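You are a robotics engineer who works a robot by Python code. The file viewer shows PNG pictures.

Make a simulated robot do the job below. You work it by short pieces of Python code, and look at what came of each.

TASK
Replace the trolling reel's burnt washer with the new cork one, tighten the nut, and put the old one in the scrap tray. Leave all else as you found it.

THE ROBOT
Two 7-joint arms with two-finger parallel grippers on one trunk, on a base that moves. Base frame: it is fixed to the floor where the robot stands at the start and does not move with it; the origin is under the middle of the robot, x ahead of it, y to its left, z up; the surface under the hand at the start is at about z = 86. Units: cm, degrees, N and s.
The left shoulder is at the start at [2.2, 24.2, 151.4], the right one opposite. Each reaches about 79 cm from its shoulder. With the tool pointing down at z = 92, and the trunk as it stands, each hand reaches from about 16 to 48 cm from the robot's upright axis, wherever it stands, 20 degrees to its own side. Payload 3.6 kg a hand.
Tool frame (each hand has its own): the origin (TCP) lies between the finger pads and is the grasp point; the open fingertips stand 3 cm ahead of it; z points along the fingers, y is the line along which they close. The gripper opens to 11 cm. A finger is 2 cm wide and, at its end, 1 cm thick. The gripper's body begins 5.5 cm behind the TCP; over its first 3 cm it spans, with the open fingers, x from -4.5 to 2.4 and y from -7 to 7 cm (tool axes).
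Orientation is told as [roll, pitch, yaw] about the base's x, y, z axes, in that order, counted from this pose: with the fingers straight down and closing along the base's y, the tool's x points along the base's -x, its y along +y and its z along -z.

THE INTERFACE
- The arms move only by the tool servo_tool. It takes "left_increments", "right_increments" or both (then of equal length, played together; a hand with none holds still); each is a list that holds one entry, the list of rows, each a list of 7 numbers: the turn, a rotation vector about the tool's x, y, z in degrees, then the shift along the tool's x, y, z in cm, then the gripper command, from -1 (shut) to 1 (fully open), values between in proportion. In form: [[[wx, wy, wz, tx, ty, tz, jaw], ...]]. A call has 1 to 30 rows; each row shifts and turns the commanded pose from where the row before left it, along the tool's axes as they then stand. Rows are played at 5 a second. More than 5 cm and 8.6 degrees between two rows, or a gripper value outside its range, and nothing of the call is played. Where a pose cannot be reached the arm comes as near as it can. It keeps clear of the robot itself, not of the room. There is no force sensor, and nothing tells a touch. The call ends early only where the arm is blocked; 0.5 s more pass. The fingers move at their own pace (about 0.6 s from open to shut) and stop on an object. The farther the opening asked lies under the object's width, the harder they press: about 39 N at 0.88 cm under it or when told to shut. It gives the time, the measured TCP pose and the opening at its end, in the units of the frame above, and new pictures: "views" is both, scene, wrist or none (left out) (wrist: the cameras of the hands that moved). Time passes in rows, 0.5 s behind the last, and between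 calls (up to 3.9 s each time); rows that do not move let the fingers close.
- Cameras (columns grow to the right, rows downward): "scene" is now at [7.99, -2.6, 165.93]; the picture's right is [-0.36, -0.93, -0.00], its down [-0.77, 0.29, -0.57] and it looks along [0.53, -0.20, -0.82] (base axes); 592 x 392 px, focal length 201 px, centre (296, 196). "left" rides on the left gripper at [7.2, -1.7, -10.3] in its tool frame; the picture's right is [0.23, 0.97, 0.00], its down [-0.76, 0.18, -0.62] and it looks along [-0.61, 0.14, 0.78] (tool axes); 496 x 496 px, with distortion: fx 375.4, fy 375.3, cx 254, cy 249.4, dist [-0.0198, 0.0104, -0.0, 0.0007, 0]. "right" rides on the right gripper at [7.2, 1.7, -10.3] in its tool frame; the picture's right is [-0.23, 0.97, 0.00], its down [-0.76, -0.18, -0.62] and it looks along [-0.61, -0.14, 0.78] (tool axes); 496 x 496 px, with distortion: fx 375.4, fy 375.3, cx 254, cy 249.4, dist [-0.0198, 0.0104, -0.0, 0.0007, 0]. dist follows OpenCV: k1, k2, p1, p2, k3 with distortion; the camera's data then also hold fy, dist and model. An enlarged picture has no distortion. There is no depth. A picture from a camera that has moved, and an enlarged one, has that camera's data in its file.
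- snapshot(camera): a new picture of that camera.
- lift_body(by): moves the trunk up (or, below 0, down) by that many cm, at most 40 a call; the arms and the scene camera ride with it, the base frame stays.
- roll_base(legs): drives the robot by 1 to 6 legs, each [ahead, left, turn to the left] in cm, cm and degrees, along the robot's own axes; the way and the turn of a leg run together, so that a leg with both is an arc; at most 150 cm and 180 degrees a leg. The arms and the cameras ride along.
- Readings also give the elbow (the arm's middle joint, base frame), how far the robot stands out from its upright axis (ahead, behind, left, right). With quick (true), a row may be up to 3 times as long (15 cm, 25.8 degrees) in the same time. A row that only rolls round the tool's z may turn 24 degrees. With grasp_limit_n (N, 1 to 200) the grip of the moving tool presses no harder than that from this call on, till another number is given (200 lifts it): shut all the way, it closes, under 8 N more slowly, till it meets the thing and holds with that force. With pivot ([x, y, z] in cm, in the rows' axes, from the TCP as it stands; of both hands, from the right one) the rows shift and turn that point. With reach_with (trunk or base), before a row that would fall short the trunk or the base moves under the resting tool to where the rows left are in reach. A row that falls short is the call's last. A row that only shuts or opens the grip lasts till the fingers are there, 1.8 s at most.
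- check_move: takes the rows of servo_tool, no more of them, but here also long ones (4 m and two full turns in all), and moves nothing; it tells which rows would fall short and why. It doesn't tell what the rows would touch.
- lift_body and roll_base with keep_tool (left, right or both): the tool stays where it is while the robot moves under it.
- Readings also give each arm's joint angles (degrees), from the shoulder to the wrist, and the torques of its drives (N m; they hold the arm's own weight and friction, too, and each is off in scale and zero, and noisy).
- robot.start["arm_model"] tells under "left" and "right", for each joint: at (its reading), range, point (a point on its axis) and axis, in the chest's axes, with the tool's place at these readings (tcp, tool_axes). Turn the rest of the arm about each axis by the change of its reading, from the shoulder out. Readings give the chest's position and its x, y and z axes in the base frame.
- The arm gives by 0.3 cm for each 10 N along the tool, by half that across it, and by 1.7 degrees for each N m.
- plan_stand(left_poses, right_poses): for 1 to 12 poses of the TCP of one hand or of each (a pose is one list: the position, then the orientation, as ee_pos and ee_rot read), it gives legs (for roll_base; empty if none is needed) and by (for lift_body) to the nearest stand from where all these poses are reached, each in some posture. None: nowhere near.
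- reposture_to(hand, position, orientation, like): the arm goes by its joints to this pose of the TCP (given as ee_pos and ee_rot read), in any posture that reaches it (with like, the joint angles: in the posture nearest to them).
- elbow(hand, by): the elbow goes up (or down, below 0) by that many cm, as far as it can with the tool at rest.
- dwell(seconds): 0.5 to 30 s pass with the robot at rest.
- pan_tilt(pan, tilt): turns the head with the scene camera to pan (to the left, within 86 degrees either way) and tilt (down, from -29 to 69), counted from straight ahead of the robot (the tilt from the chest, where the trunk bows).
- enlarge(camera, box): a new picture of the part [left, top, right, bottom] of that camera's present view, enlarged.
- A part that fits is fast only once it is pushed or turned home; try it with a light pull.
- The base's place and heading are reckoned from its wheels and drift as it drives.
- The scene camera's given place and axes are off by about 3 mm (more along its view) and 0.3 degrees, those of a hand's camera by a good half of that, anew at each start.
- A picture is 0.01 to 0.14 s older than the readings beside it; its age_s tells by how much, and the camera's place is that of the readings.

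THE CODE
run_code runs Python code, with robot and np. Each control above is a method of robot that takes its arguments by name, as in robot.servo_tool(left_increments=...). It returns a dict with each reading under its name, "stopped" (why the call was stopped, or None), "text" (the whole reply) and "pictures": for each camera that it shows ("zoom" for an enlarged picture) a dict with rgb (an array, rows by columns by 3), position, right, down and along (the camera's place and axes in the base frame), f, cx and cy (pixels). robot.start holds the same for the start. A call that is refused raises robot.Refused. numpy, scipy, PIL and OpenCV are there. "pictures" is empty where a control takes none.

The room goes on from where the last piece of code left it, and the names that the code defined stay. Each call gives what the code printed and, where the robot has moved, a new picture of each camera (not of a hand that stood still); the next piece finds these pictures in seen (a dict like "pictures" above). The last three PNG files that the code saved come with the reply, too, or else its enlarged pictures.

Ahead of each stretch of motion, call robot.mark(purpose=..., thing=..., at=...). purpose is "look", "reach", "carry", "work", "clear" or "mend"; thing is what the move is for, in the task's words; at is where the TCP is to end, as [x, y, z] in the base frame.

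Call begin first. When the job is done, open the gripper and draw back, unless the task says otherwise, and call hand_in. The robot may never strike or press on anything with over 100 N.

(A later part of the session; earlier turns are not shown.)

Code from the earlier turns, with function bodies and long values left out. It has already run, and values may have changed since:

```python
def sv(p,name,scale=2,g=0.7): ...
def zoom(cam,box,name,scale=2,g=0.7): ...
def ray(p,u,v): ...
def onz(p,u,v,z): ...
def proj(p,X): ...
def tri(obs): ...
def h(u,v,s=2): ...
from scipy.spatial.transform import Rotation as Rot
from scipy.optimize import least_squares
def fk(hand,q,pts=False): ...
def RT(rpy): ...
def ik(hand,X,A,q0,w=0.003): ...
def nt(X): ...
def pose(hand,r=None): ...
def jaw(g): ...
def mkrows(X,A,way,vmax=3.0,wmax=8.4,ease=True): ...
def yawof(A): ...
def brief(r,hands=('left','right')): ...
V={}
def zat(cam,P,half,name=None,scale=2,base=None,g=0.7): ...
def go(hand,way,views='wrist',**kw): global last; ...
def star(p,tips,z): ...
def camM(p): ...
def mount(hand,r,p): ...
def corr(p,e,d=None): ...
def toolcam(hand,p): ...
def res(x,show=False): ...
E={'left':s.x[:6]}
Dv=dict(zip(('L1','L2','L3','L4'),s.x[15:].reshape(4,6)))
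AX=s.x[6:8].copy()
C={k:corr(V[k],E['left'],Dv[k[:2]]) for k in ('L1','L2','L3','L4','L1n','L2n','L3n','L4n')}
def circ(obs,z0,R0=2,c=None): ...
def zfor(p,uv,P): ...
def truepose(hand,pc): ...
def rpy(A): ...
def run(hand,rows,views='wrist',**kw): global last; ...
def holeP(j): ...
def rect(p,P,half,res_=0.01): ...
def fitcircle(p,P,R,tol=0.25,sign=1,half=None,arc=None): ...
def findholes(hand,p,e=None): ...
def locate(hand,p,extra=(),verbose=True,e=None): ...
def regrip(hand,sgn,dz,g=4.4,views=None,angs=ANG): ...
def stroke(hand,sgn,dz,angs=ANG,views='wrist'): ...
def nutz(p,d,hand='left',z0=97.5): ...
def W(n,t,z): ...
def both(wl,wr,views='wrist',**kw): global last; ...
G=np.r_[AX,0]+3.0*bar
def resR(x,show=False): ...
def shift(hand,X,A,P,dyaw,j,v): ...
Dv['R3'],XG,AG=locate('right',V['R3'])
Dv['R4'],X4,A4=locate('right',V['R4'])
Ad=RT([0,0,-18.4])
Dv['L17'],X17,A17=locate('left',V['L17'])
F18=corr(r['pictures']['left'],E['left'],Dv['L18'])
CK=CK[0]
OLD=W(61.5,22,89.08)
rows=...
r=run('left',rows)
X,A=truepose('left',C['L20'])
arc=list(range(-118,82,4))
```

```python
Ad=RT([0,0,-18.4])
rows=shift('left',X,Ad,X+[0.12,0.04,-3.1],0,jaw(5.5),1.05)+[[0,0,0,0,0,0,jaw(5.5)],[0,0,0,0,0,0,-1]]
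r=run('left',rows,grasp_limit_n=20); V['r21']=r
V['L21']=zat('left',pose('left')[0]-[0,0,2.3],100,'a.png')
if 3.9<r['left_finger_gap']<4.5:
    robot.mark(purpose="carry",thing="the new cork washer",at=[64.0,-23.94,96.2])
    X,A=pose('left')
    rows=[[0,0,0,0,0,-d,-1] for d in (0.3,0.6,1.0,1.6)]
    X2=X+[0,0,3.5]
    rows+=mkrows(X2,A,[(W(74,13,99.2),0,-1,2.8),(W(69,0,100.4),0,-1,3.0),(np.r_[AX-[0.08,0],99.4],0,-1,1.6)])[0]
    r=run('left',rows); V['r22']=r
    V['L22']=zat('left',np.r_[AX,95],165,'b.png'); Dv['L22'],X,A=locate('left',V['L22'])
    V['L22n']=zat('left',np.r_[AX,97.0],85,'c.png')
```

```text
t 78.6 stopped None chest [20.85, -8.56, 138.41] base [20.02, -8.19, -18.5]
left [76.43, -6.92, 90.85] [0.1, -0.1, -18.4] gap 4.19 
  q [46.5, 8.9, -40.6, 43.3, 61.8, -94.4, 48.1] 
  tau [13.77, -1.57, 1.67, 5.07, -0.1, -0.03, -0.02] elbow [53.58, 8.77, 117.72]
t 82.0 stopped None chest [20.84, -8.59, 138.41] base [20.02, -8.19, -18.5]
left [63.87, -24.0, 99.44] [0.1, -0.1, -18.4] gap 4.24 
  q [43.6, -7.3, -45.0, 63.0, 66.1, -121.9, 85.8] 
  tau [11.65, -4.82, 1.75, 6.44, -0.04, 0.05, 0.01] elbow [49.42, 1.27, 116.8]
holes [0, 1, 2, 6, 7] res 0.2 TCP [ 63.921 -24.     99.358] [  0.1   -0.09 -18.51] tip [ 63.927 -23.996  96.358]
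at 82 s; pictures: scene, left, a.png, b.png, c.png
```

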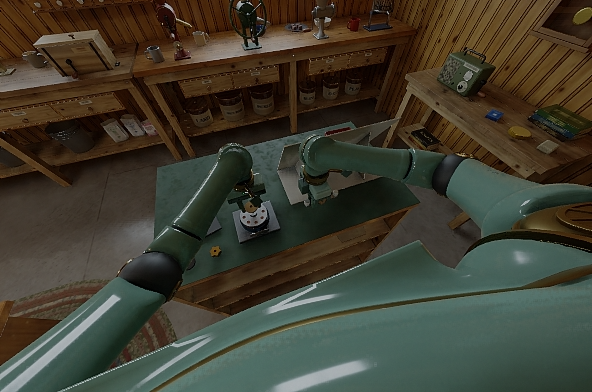

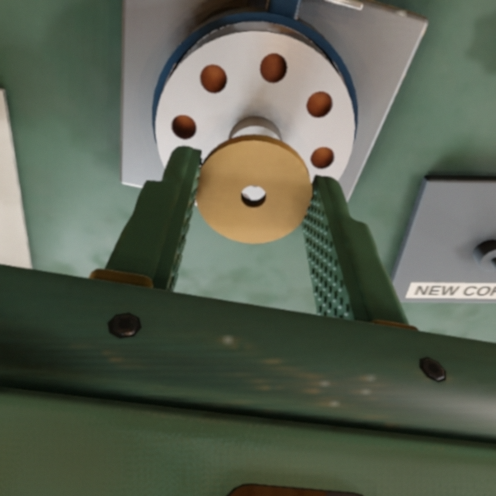

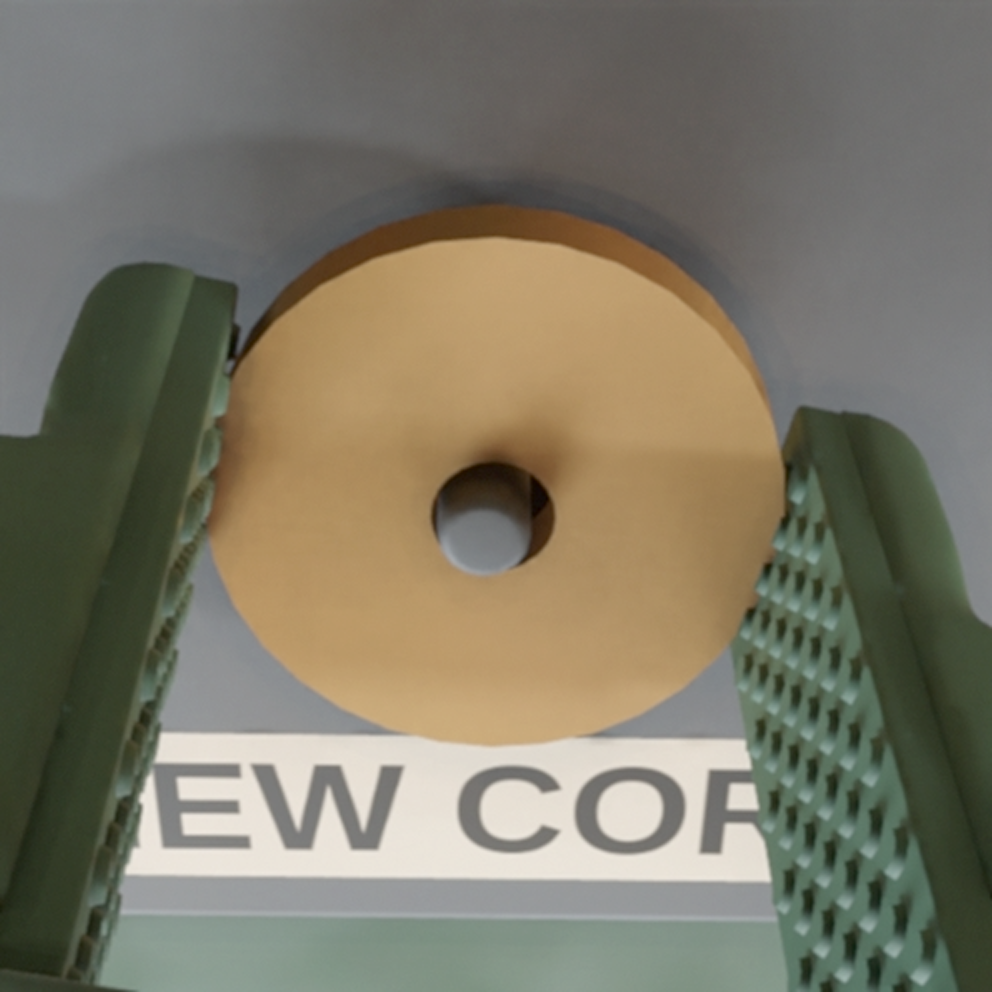

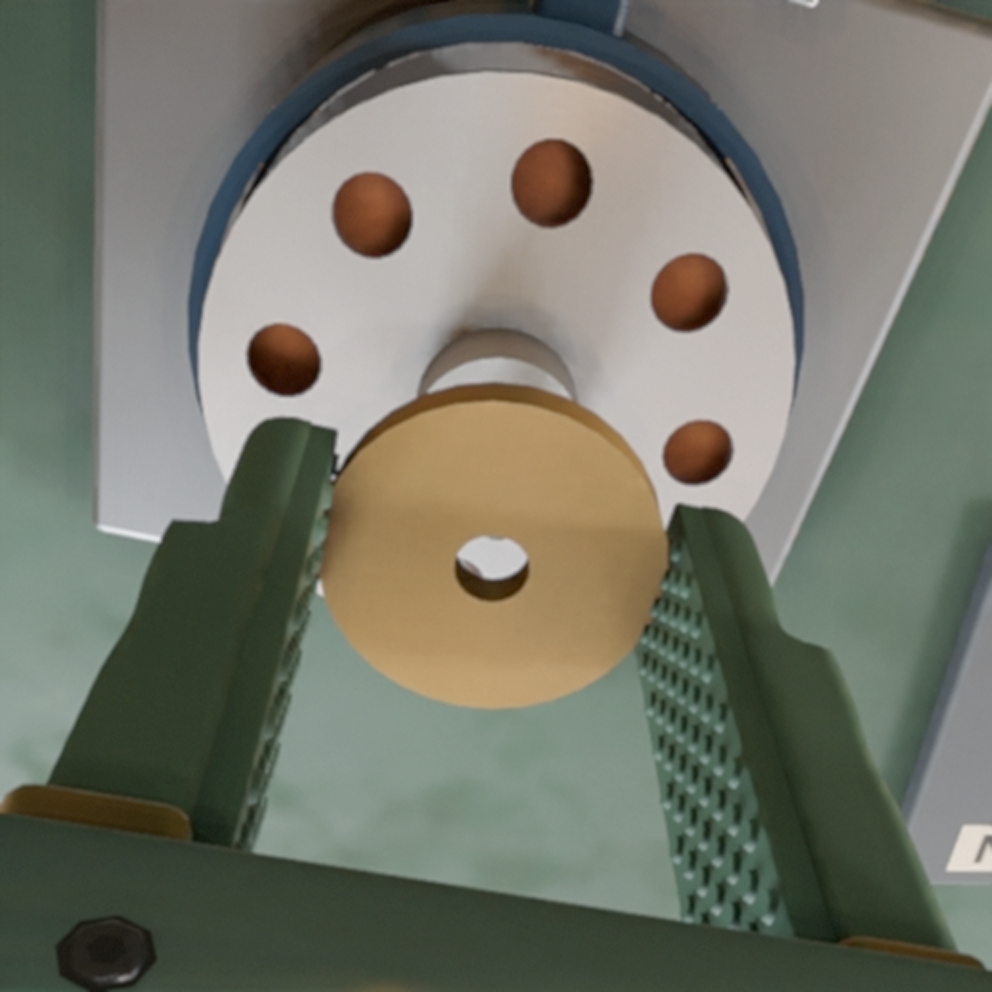

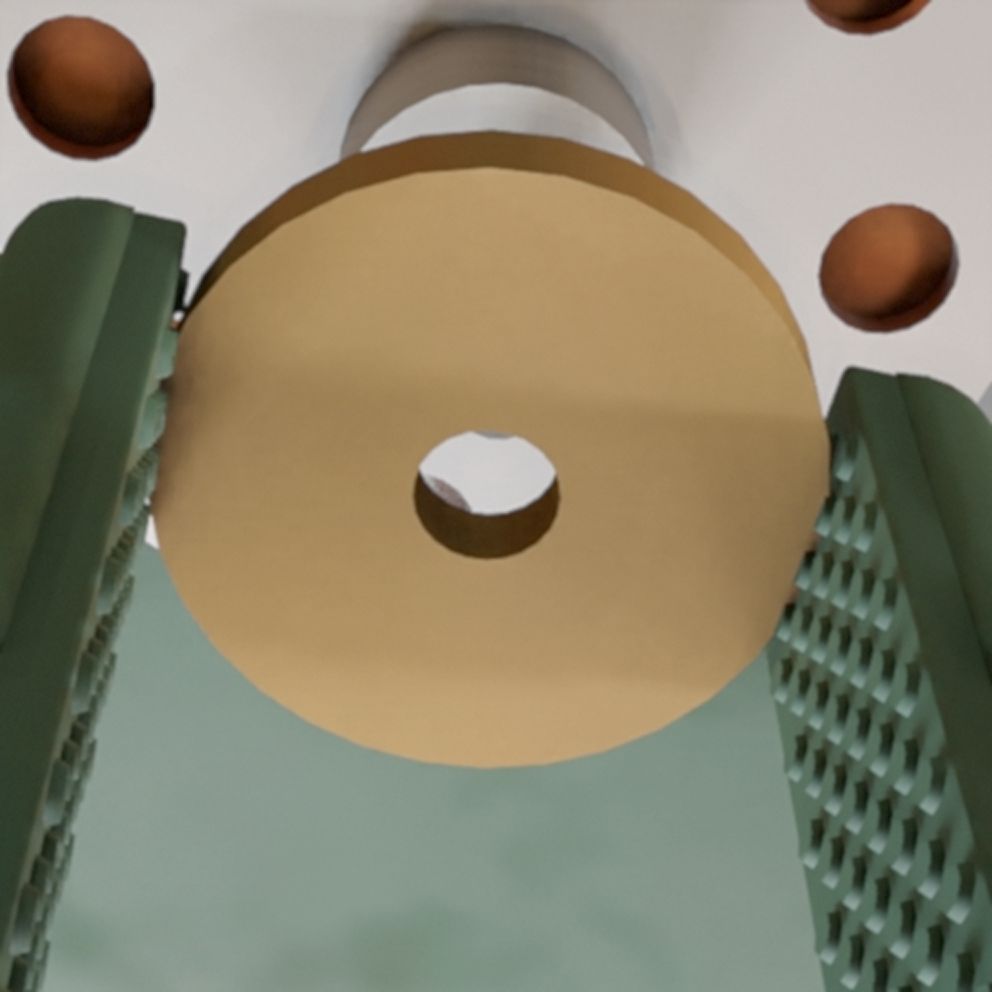

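```python
C['L22n']=corr(V['L22n'],E['left'],Dv['L22'])
def disc(pc,P,R,arc,tol=0.12):
    P=np.array(P,float); o=np.array(pc['position'])
    for i in range(3):
        c,r_,q=fitcircle(pc,P,R,tol=tol,sign=0,arc=arc); P=o+(c-o)*R/r_
    return P,q
arcw=[a-18.4 for a in list(range(-65,66,4))]+[a-18.4 for a in range(118,243,4)]
P,q=disc(C['L22n'],[63.93,-24.0,97.2],2.172,arcw,0.09); print(P.round(3),q,'tool',(A.T@(P-X)).round(3))
print('hole',fitcircle(C['L22n'],P,0.46,tol=0.07,sign=0), onz(C['L22n'],*h(487,495),P[2]).round(3))
print('spindle far edge',onz(C['L22n'],*h(494,439),95.85).round(3), 'axis',AX)
P0,q=disc(C['L17n'],[64.0,-23.97,94.1],2.172,arcw,0.09); print('old on seat',P0.round(3),q,'tool',(A17.T@(P0-X17)).round(3))
```

```text
[ 63.927 -23.996  97.268] 0.7538461538461538 tool [-1.00e-03  3.00e-03  2.09e+00]
hole (array([ 63.92224157, -24.01885713,  97.26769346]), np.float64(0.46802998974298515), np.float64(0.8888888888888888)) [ 63.916 -24.014  97.268]
spindle far edge [ 64.311 -23.998  95.85 ] axis [ 63.99647934 -23.94309891]
old on seat [ 64.014 -24.009  94.16 ] 0.9076923076923077 tool [-0.076 -0.003  2.306]
at 82 s; pictures: none, as the robot has not moved
```

```python
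t=Ad.T@np.array([0.085,0.065,0])
rows=[[0,0,0,t[0],t[1],0.3,-1],[0,0,0,0,0,0.25,-1],[0,0,0,0,0,0.25,-1],[0,0,0,0,0,0.25,-1],[0,0,0,0,0,0.25,-1]]
r=run('left',rows); V['r23']=r
V['L23']=zat('left',np.r_[AX,95],165); Dv['L23'],X,A=locate('left',V['L23'])
V['L23n']=zat('left',np.r_[AX,96.0],85,'c.png'); C['L23n']=corr(V['L23n'],E['left'],Dv['L23'])
P,q=disc(C['L23n'],X+A@[0,0,2.09],2.172,arcw,0.09); print(P.round(3),q,'tool',(A.T@(P-X)).round(3))
```

```text
t 83.5 stopped None chest [20.83, -8.58, 138.41] base [20.02, -8.19, -18.5]
left [64.0, -23.9, 98.2] [0.0, -0.1, -18.4] gap 4.02 
  q [43.5, -7.2, -45.8, 60.9, 64.4, -118.3, 83.3] 
  tau [11.99, -5.03, 1.91, 6.48, -0.12, -0.29, 0.02] elbow [49.36, 0.72, 116.6]
holes [0, 1, 2, 6, 7] res 0.4 TCP [ 64.076 -23.905  98.136] [ 3.00e-02  1.00e-02 -1.85e+01] tip [ 64.076 -23.903  95.136]
[ 64.512 -23.93   95.176] 0.4153846153846154 tool [-0.422  0.113  2.96 ]
at 84 s; pictures: scene, left, c.png
```

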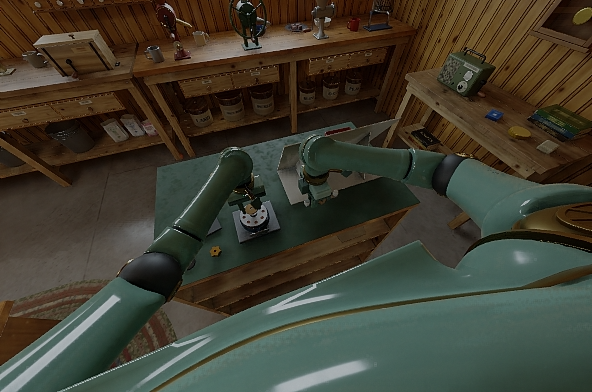

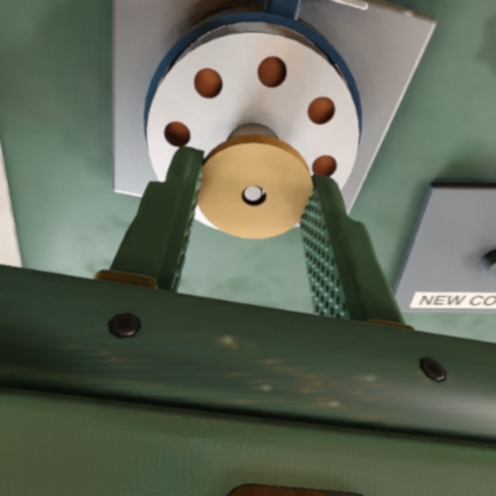

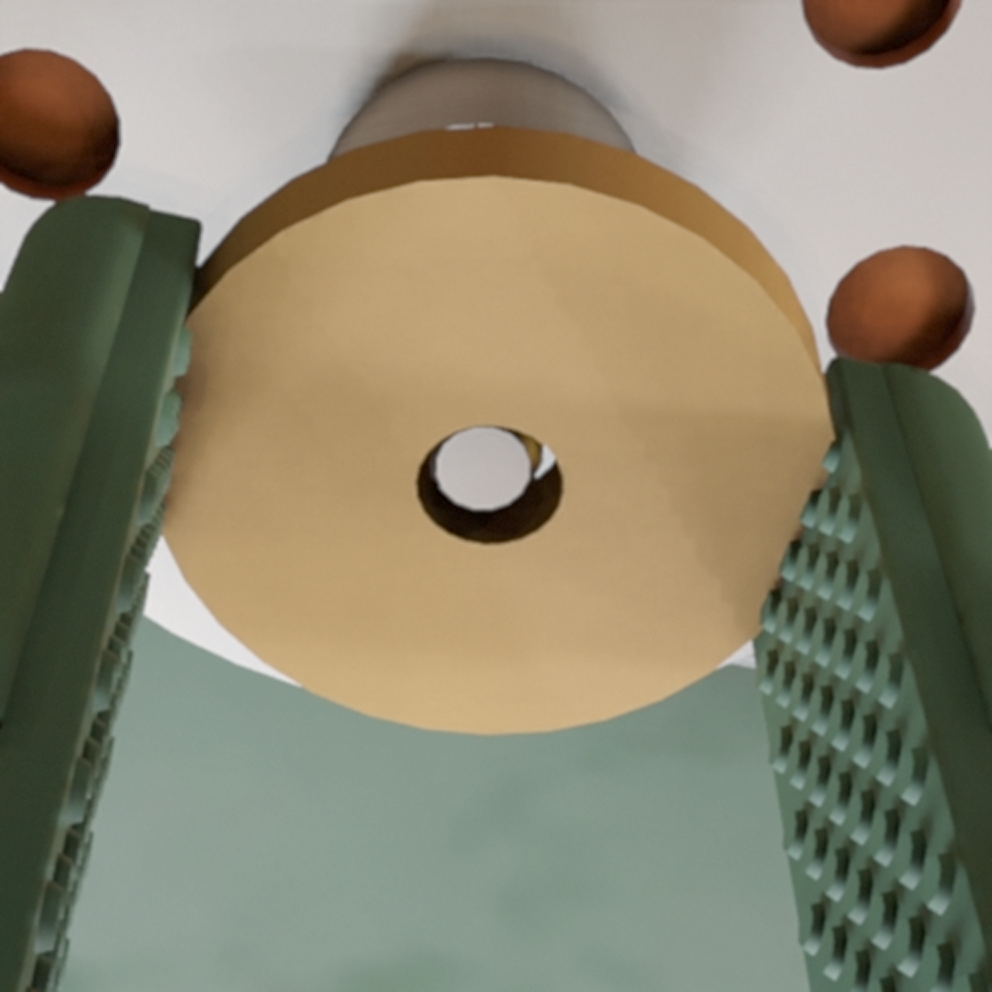

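```python
def fitdisc(pc,pts,cuv,R,P0):
    def f(x):
        n=Rot.from_rotvec(np.radians([x[3],x[4],0])).apply([0,0,1]); out=[]
        for uv in pts:
            o,d=ray(pc,*h(*uv)); Q=o+d*((x[:3]-o)@n)/(d@n); out.append(np.linalg.norm(Q-x[:3])-R)
        o,d=ray(pc,*h(*cuv)); Q=o+d*((x[:3]-o)@n)/(d@n); out+=list(Q-x[:3])
        return out
    q=least_squares(f,np.r_[P0,0,0]); return q.x.round(3),np.abs(q.fun).max().round(3)
print(fitdisc(C['L23n'],[(490,176),(345,205),(235,272),(190,318),(640,203),(760,288),(820,385),(165,535),(215,615),(300,685),(490,735),(620,714),(720,665)],(490,485),2.172,X+A@[0,0,2.09]))
print(fitdisc(C['L22n'],[(490,168),(350,192),(240,265),(640,205),(760,300),(160,550),(255,685),(490,768),(620,745),(720,685)],(487,495),2.172,[63.9,-24,97.2]))
print('tip',zfor(C['L23n'],(484,468),AX),onz(C['L23n'],*h(484,468),95.91).round(3))
```

```text
(array([ 64.115, -23.901,  95.923,   1.461,   5.673]), np.float64(0.016))
(array([ 64.065, -24.041,  97.027,   0.675,  -2.293]), np.float64(0.015))
tip [ 64.   -23.93  95.9 ] [ 63.99  -23.932  95.91 ]
at 84 s; pictures: none, as the robot has not moved
```

```python
t=Ad.T@np.array([-0.085,-0.04,0])
rows=[[0,0,0,t[0],t[1],0.05,-1]]+[[0,0,0,0,0,d,-1] for d in (0.15,0.25,0.3,0.35,0.35,0.3,0.2,0.1)]
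r=run('left',rows); V['r24']=r
V['L24']=zat('left',np.r_[AX,95],165); Dv['L24'],X,A=locate('left',V['L24'])
V['L24n']=zat('left',np.r_[AX,94.2],85,'b.png'); C['L24n']=corr(V['L24n'],E['left'],Dv['L24'])
V['S24']=zat('scene',[64,-24,95],22,'c.png')
```

```text
t 85.6 stopped None chest [20.61, -8.56, 138.37] base [20.02, -8.19, -18.5]
left [63.79, -23.96, 96.35] [0.1, -0.3, -18.5] gap 4.02 
  q [43.1, -7.4, -47.0, 57.9, 61.6, -113.1, 80.4] 
  tau [9.75, -5.01, 1.14, 4.26, 0.01, 0.19, -0.04] elbow [49.0, 1.1, 116.65]
holes [0, 1, 7] res 0.4 TCP [ 63.961 -23.913  96.367] [  0.03  -0.27 -18.55] tip [ 63.975 -23.916  93.367]
at 86 s; pictures: scene, left, b.png, c.png
```

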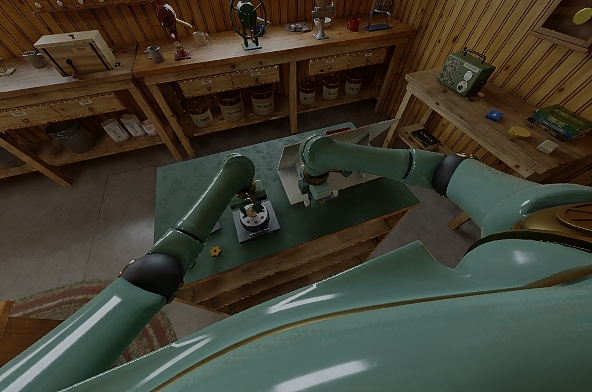

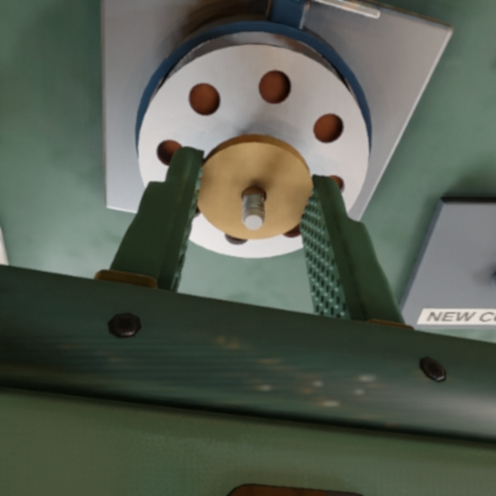

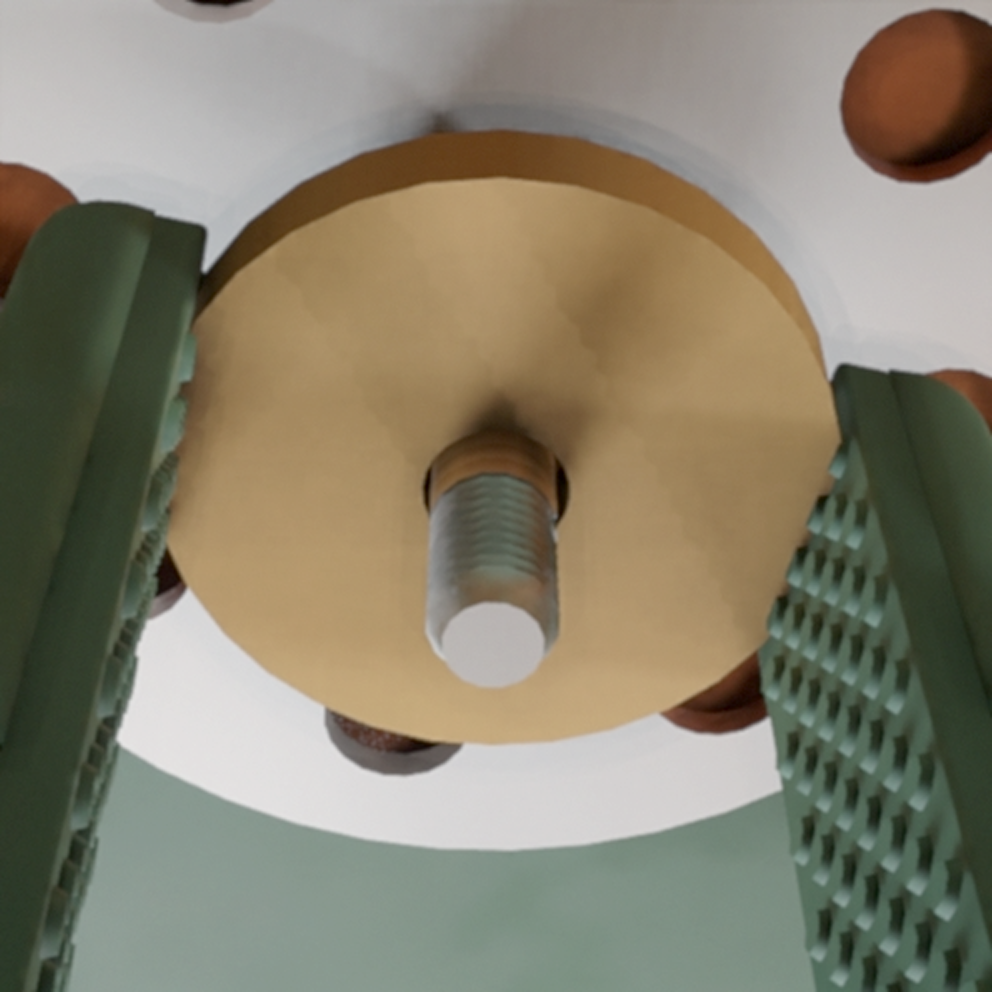

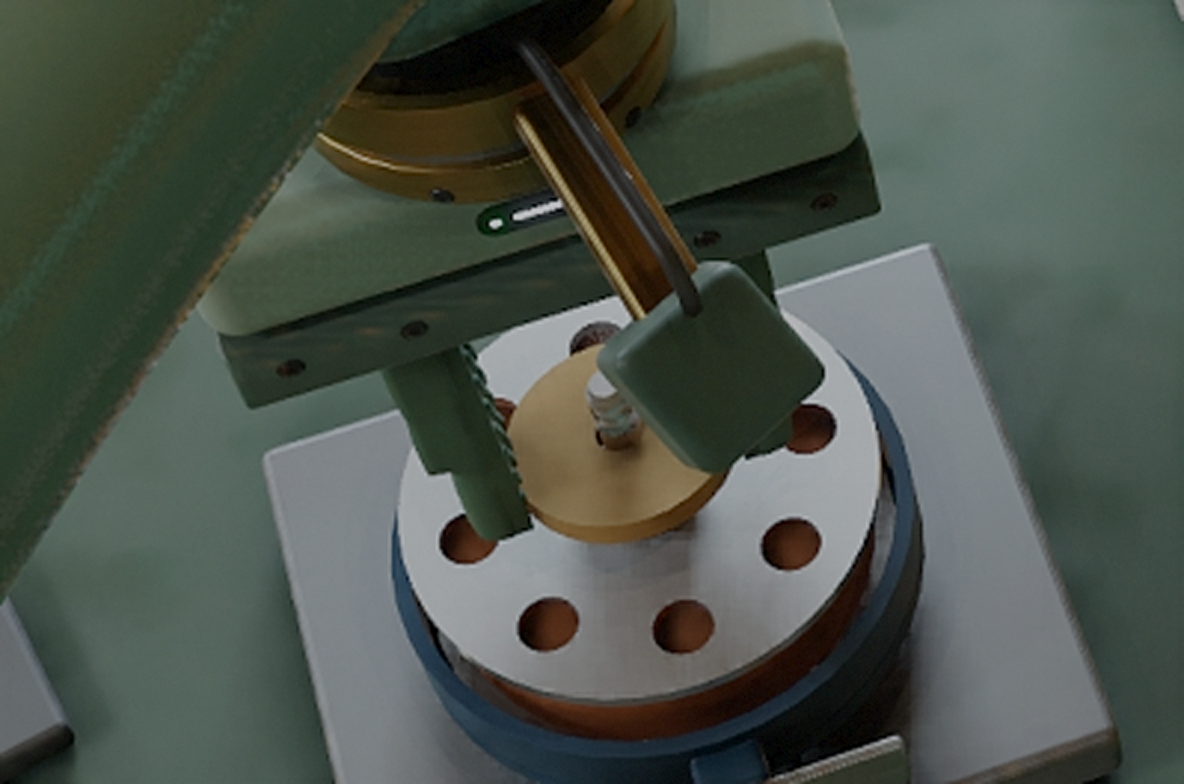

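```python
robot.mark(purpose="clear",thing="the new cork washer",at=[64.0,-23.94,100.3])
rows=[[0,0,0,0,0,0,jaw(5.7)]]+[[0,0,0,0,0,-d,jaw(5.7)] for d in (0.8,1.6,1.8)]
r=run('left',rows); V['r25']=r
V['L25']=zat('left',np.r_[AX,94],165); Dv['L25'],X,A=locate('left',V['L25'])
V['L25n']=zat('left',np.r_[AX,94.0],75,'b.png'); C['L25n']=corr(V['L25n'],E['left'],Dv['L25'])
print(disc(C['L25n'],np.r_[AX,94.1],2.172,[a-18.4 for a in range(0,360,4)],0.12))
V['S25']=zat('scene',[64,-24,95],22,'c.png')
```

```text
t 87.1 stopped None chest [20.65, -8.59, 138.3] base [20.02, -8.19, -18.5]
left [64.01, -23.91, 100.21] [0.2, 0.2, -18.5] gap 5.71 
  q [43.5, -7.6, -43.7, 64.3, 67.0, -124.9, 87.1] 
  tau [12.46, -5.94, 1.46, 6.19, -0.04, 0.04, -0.02] elbow [49.18, 0.81, 116.56]
holes [0, 1, 2, 3, 4, 5, 6, 7] res 0.6 TCP [ 63.995 -23.939 100.266] [  0.19   0.25 -18.48] tip [ 63.986 -23.925  97.266]
(array([ 63.90385645, -23.90271373,  94.19965896]), np.float64(0.9))
at 87 s; pictures: scene, left, b.png, c.png
```

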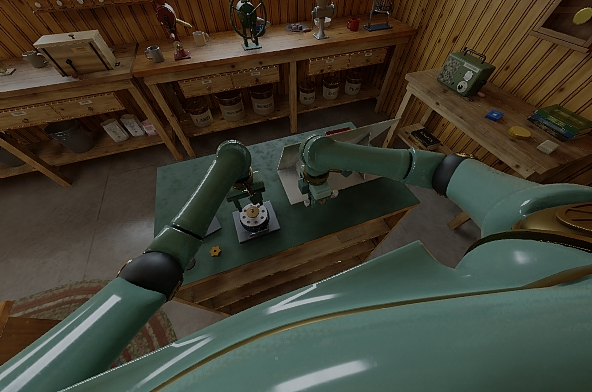

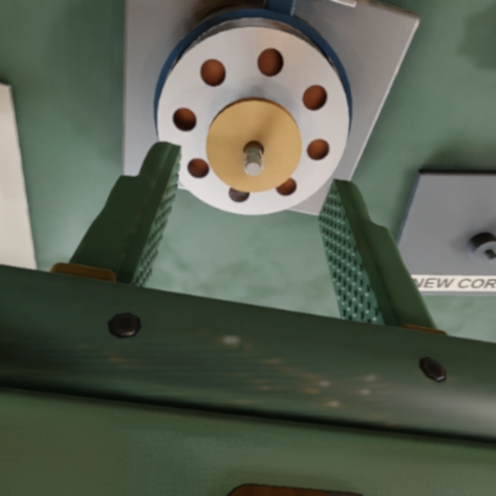

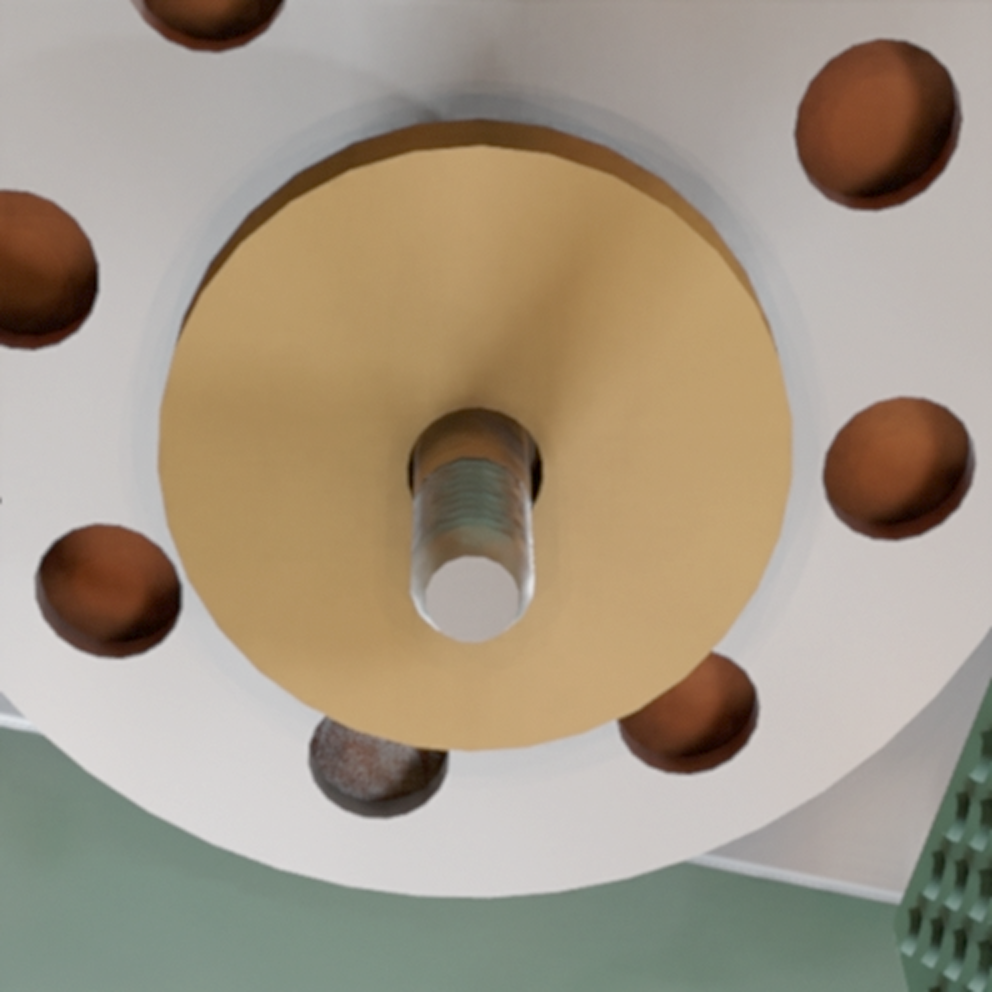

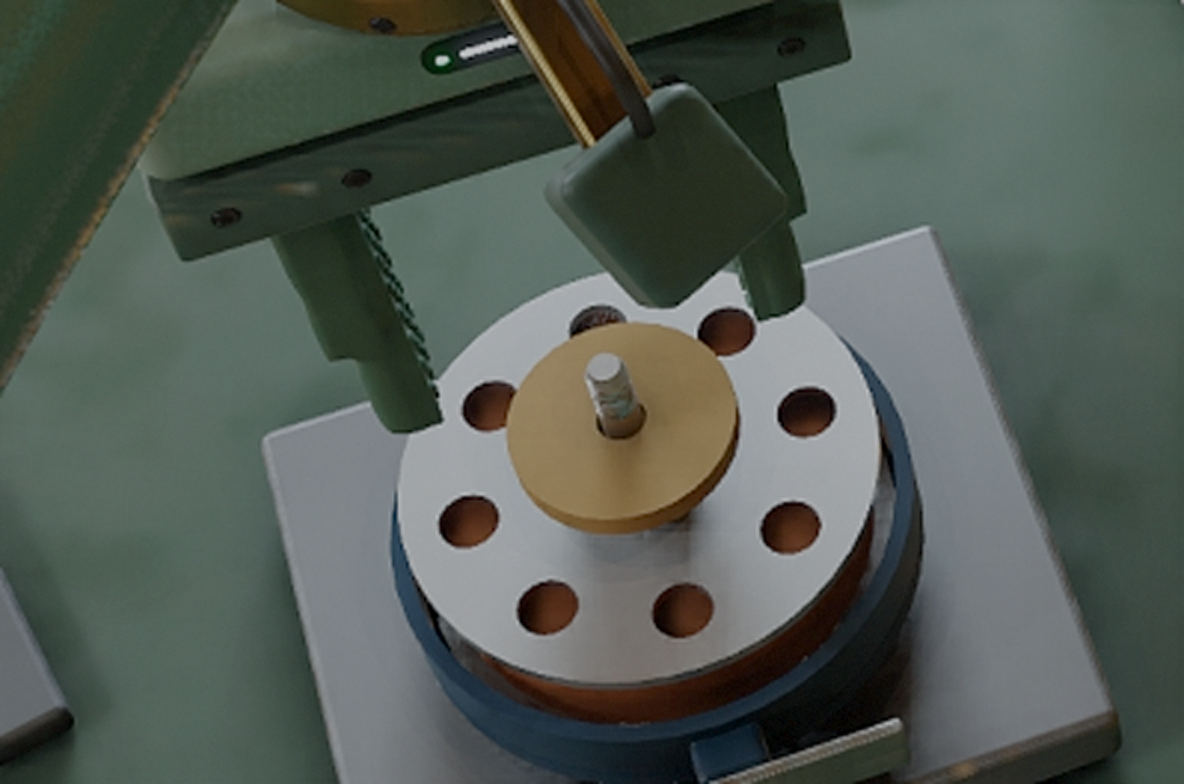

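```python
robot.mark(purpose="carry",thing="the reel's handle",at=list((G+[0,0,97.15]).round(1)))
wl=[(W(65,8,101),0,jaw(5.2),3.8),(W(62,17,98),0,jaw(5.2),3.2)]
wr=[(W(62,-19,101.6),0,-1,1.6),(W(67.5,-2,101.6),0,-1,3.2),(G+[-0.06,0,101.0],0,-1,1.3),(G+[-0.06,0,99.4],0,-1,0.55)]
r=both(wl,wr); V['r26']=r
V['R5']=zat('right',np.r_[AX,95],165,'a.png'); Dv['R5'],X,A=locate('right',V['R5'])
V['R5n']=zat('right',np.r_[AX,96.5],75,'b.png'); C['R5n']=corr(V['R5n'],E['right'],Dv['R5'])
C['R3n']=corr(V['R3n'],E['right'],Dv['R3']); C['R4n']=corr(V['R4n'],E['right'],Dv['R4'])
for k,(x,a) in (('R4n',(X4,A4)),('R5n',(X,A))):
    z=x[2]-(XG[2]-94.55); c,r_,q=fitcircle(C[k],np.r_[AX,z],0.465,tol=0.2,sign=0); print(k,c.round(3),round(r_,3),q,'tool',(a.T@(c-x)).round(3))
```

```text
t 90.1 stopped None chest [20.66, -8.55, 138.33] base [20.02, -8.19, -18.5]
left [64.07, -3.11, 98.0] [-0.4, -0.1, -18.6] gap 5.25 
  q [23.7, 22.3, -33.5, 99.6, 80.0, -132.4, 84.6] 
  tau [9.29, 0.22, 2.35, 5.75, -0.09, -0.03, -0.01] elbow [46.23, 19.15, 111.89]
right [64.74, -20.9, 99.42] [-0.1, 0.2, 71.5] gap 1.32 
  q [57.0, -1.5, -71.4, 60.5, 84.4, -106.5, 0.8] 
  tau [15.92, -3.06, 3.77, 2.78, -0.05, 0.02, -0.02] elbow [40.83, -37.02, 121.37]
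holes [0, 3, 4, 5, 7] res 0.6 TCP [ 64.87  -20.999  99.367] [-0.14  0.2  71.52] tip [ 64.873 -21.011  96.367]
R4n [ 63.945 -23.941  97.496] 0.474 0.8888888888888888 tool [2.965 0.004 2.55 ]
R5n [ 63.945 -23.813  96.804] 0.475 0.8888888888888888 tool [ 2.954 -0.009  2.573]
at 90 s; pictures: scene, right, left, a.png, b.png
```

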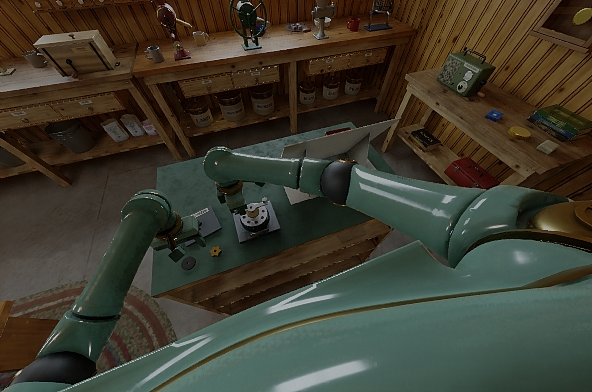

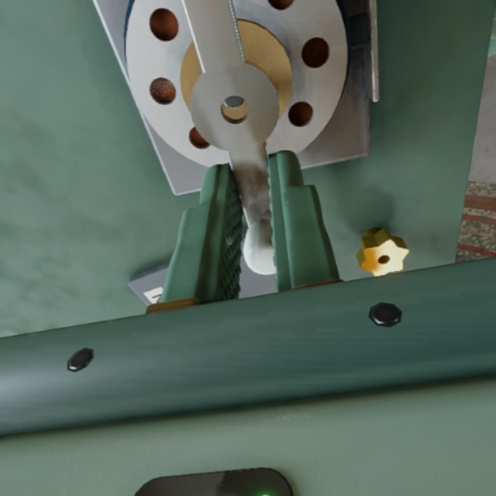

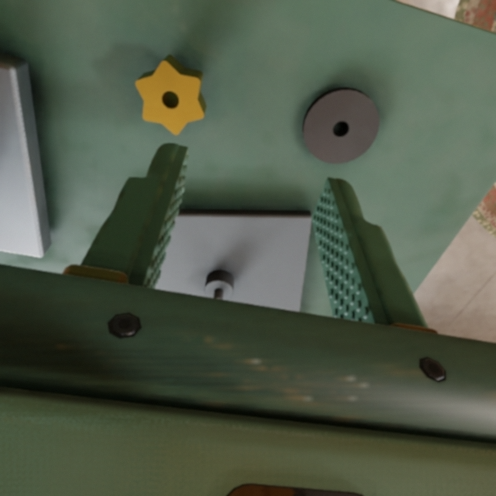

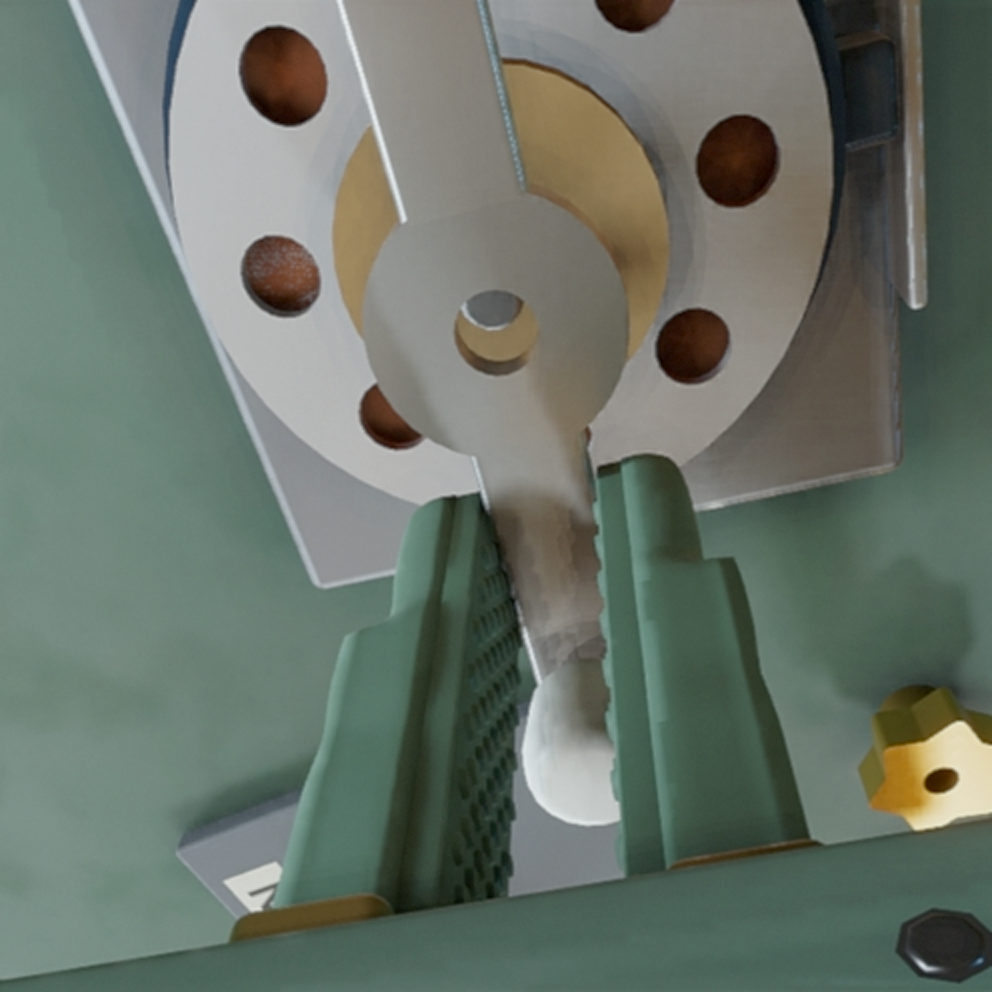

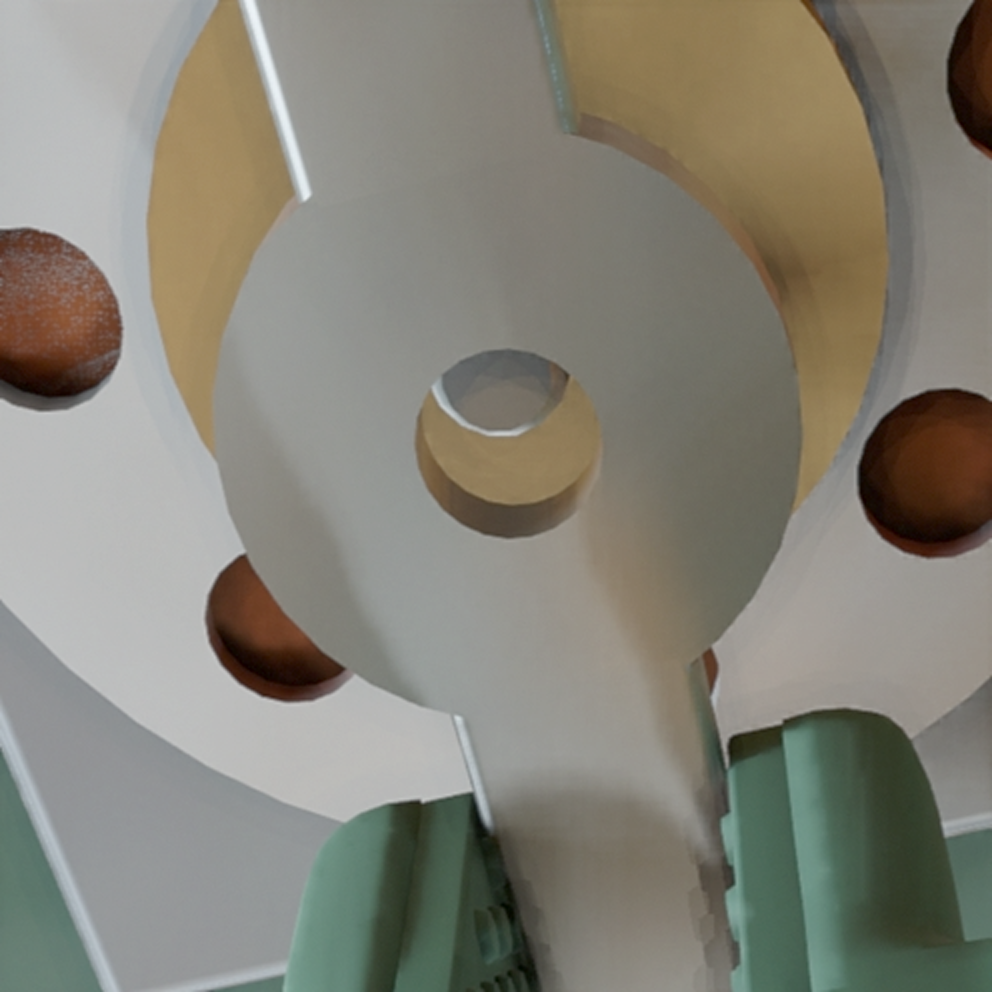

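```python
print('tip',onz(C['R5n'],*h(501,375),95.91).round(3))
Ar=RT([0,0,71.5]); t=Ar.T@np.array([0.05,-0.13,0])
r=run('right',[[0,0,0,t[0],t[1],0.15,-1],[0,0,0,0,0,0.2,-1]]); V['r27']=r
def crankcheck(tag):
    V[tag]=zat('right',np.r_[AX,95],165); Dv[tag],X,A=locate('right',V[tag])
    V[tag+'n']=zat('right',np.r_[AX,95.8],75,'b.png'); C[tag+'n']=corr(V[tag+'n'],E['right'],Dv[tag])
    c=X+A@[2.958,-0.003,2.565]; c2,r_,q=fitcircle(C[tag+'n'],c,0.472,tol=0.06,sign=0)
    print('hole',c.round(3),c2.round(3),round(r_,3),q,'off',(c[:2]-AX).round(3)); return X,A,c
X,A,c=crankcheck('R6')
```

```text
tip [ 63.964 -23.92   95.91 ]
t 90.9 stopped None chest [20.65, -8.54, 138.33] base [20.02, -8.19, -18.5]
right [64.9, -21.21, 99.05] [-0.1, 0.2, 71.5] gap 1.32 
  q [56.8, -1.6, -71.4, 59.6, 83.9, -105.6, -0.2] 
  tau [15.35, -4.02, 3.81, 2.4, -0.14, 0.09, -0.07] elbow [40.82, -36.63, 121.29]
holes [0, 3, 4, 7] res 0.4 TCP [ 64.951 -21.228  98.993] [-0.15  0.11 71.47] tip [ 64.956 -21.235  95.993]
hole [ 64.018 -24.04   96.433] [ 64.024 -24.039  96.433] 0.472 0.9444444444444444 off [ 0.022 -0.097]
at 91 s; pictures: scene, right, b.png
```

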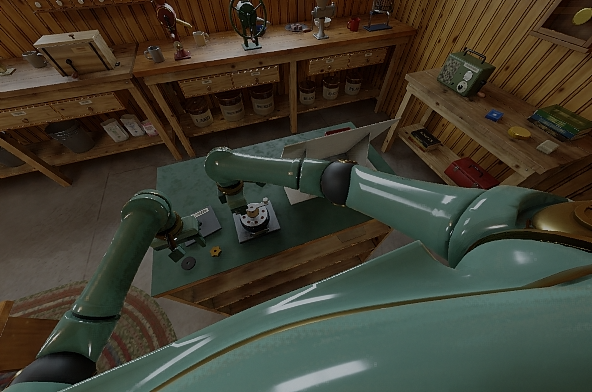

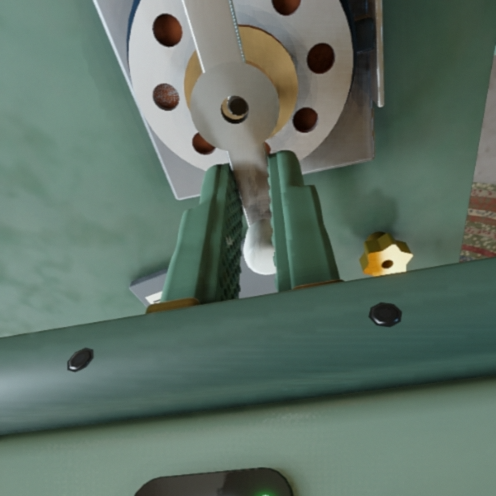

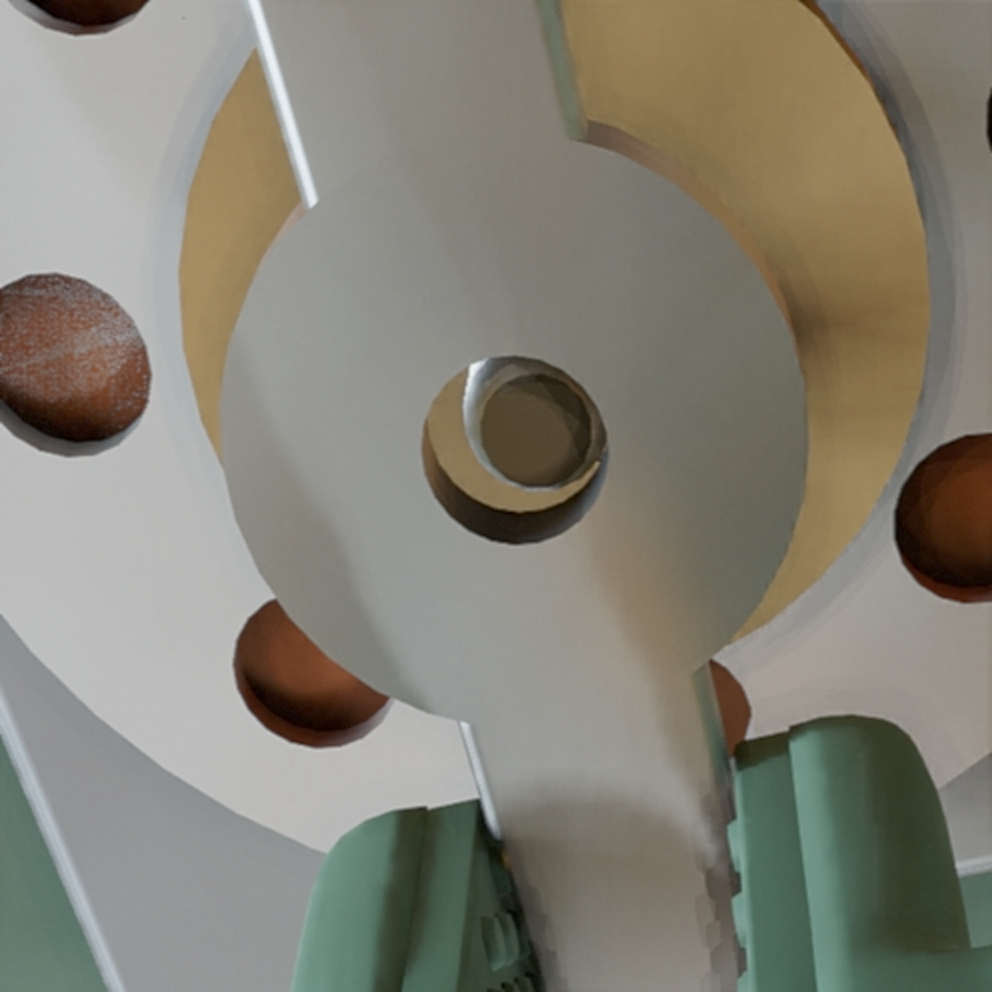

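```python
tip=onz(C['R6n'],*h(535,430),95.91); print('tip',tip.round(3))
dlt=(tip[:2]-c[:2])*0.55; print(dlt)
t=Ar.T@np.r_[dlt,0]
r=run('right',[[0,0,0,t[0],t[1],0.05,-1],[0,0,0,0,0,0.15,-1],[0,0,0,0,0,0.2,-1],[0,0,0,0,0,0.2,-1]]); V['r28']=r
X,A,c=crankcheck('R7')
```

```text
tip [ 63.982 -23.946  95.91 ]
[-0.01993457  0.0515235 ]
t 91.8 stopped None chest [20.66, -8.55, 138.33] base [20.02, -8.19, -18.5]
right [64.84, -21.13, 98.61] [-0.1, 0.2, 71.5] gap 1.32 
  q [56.4, -1.8, -71.6, 59.1, 83.2, -104.8, -0.8] 
  tau [15.38, -3.1, 3.58, 2.76, -0.13, 0.09, -0.04] elbow [40.83, -36.59, 120.93]
holes [0, 3, 4, 5, 7] res 0.6 TCP [ 64.89  -21.178  98.475] [-0.17  0.23 71.51] tip [ 64.895 -21.193  95.475]
hole [ 63.959 -23.997  95.922] [ 63.964 -23.996  95.922] 0.471 0.8888888888888888 off [-0.037 -0.054]
at 92 s; pictures: scene, right, b.png
```

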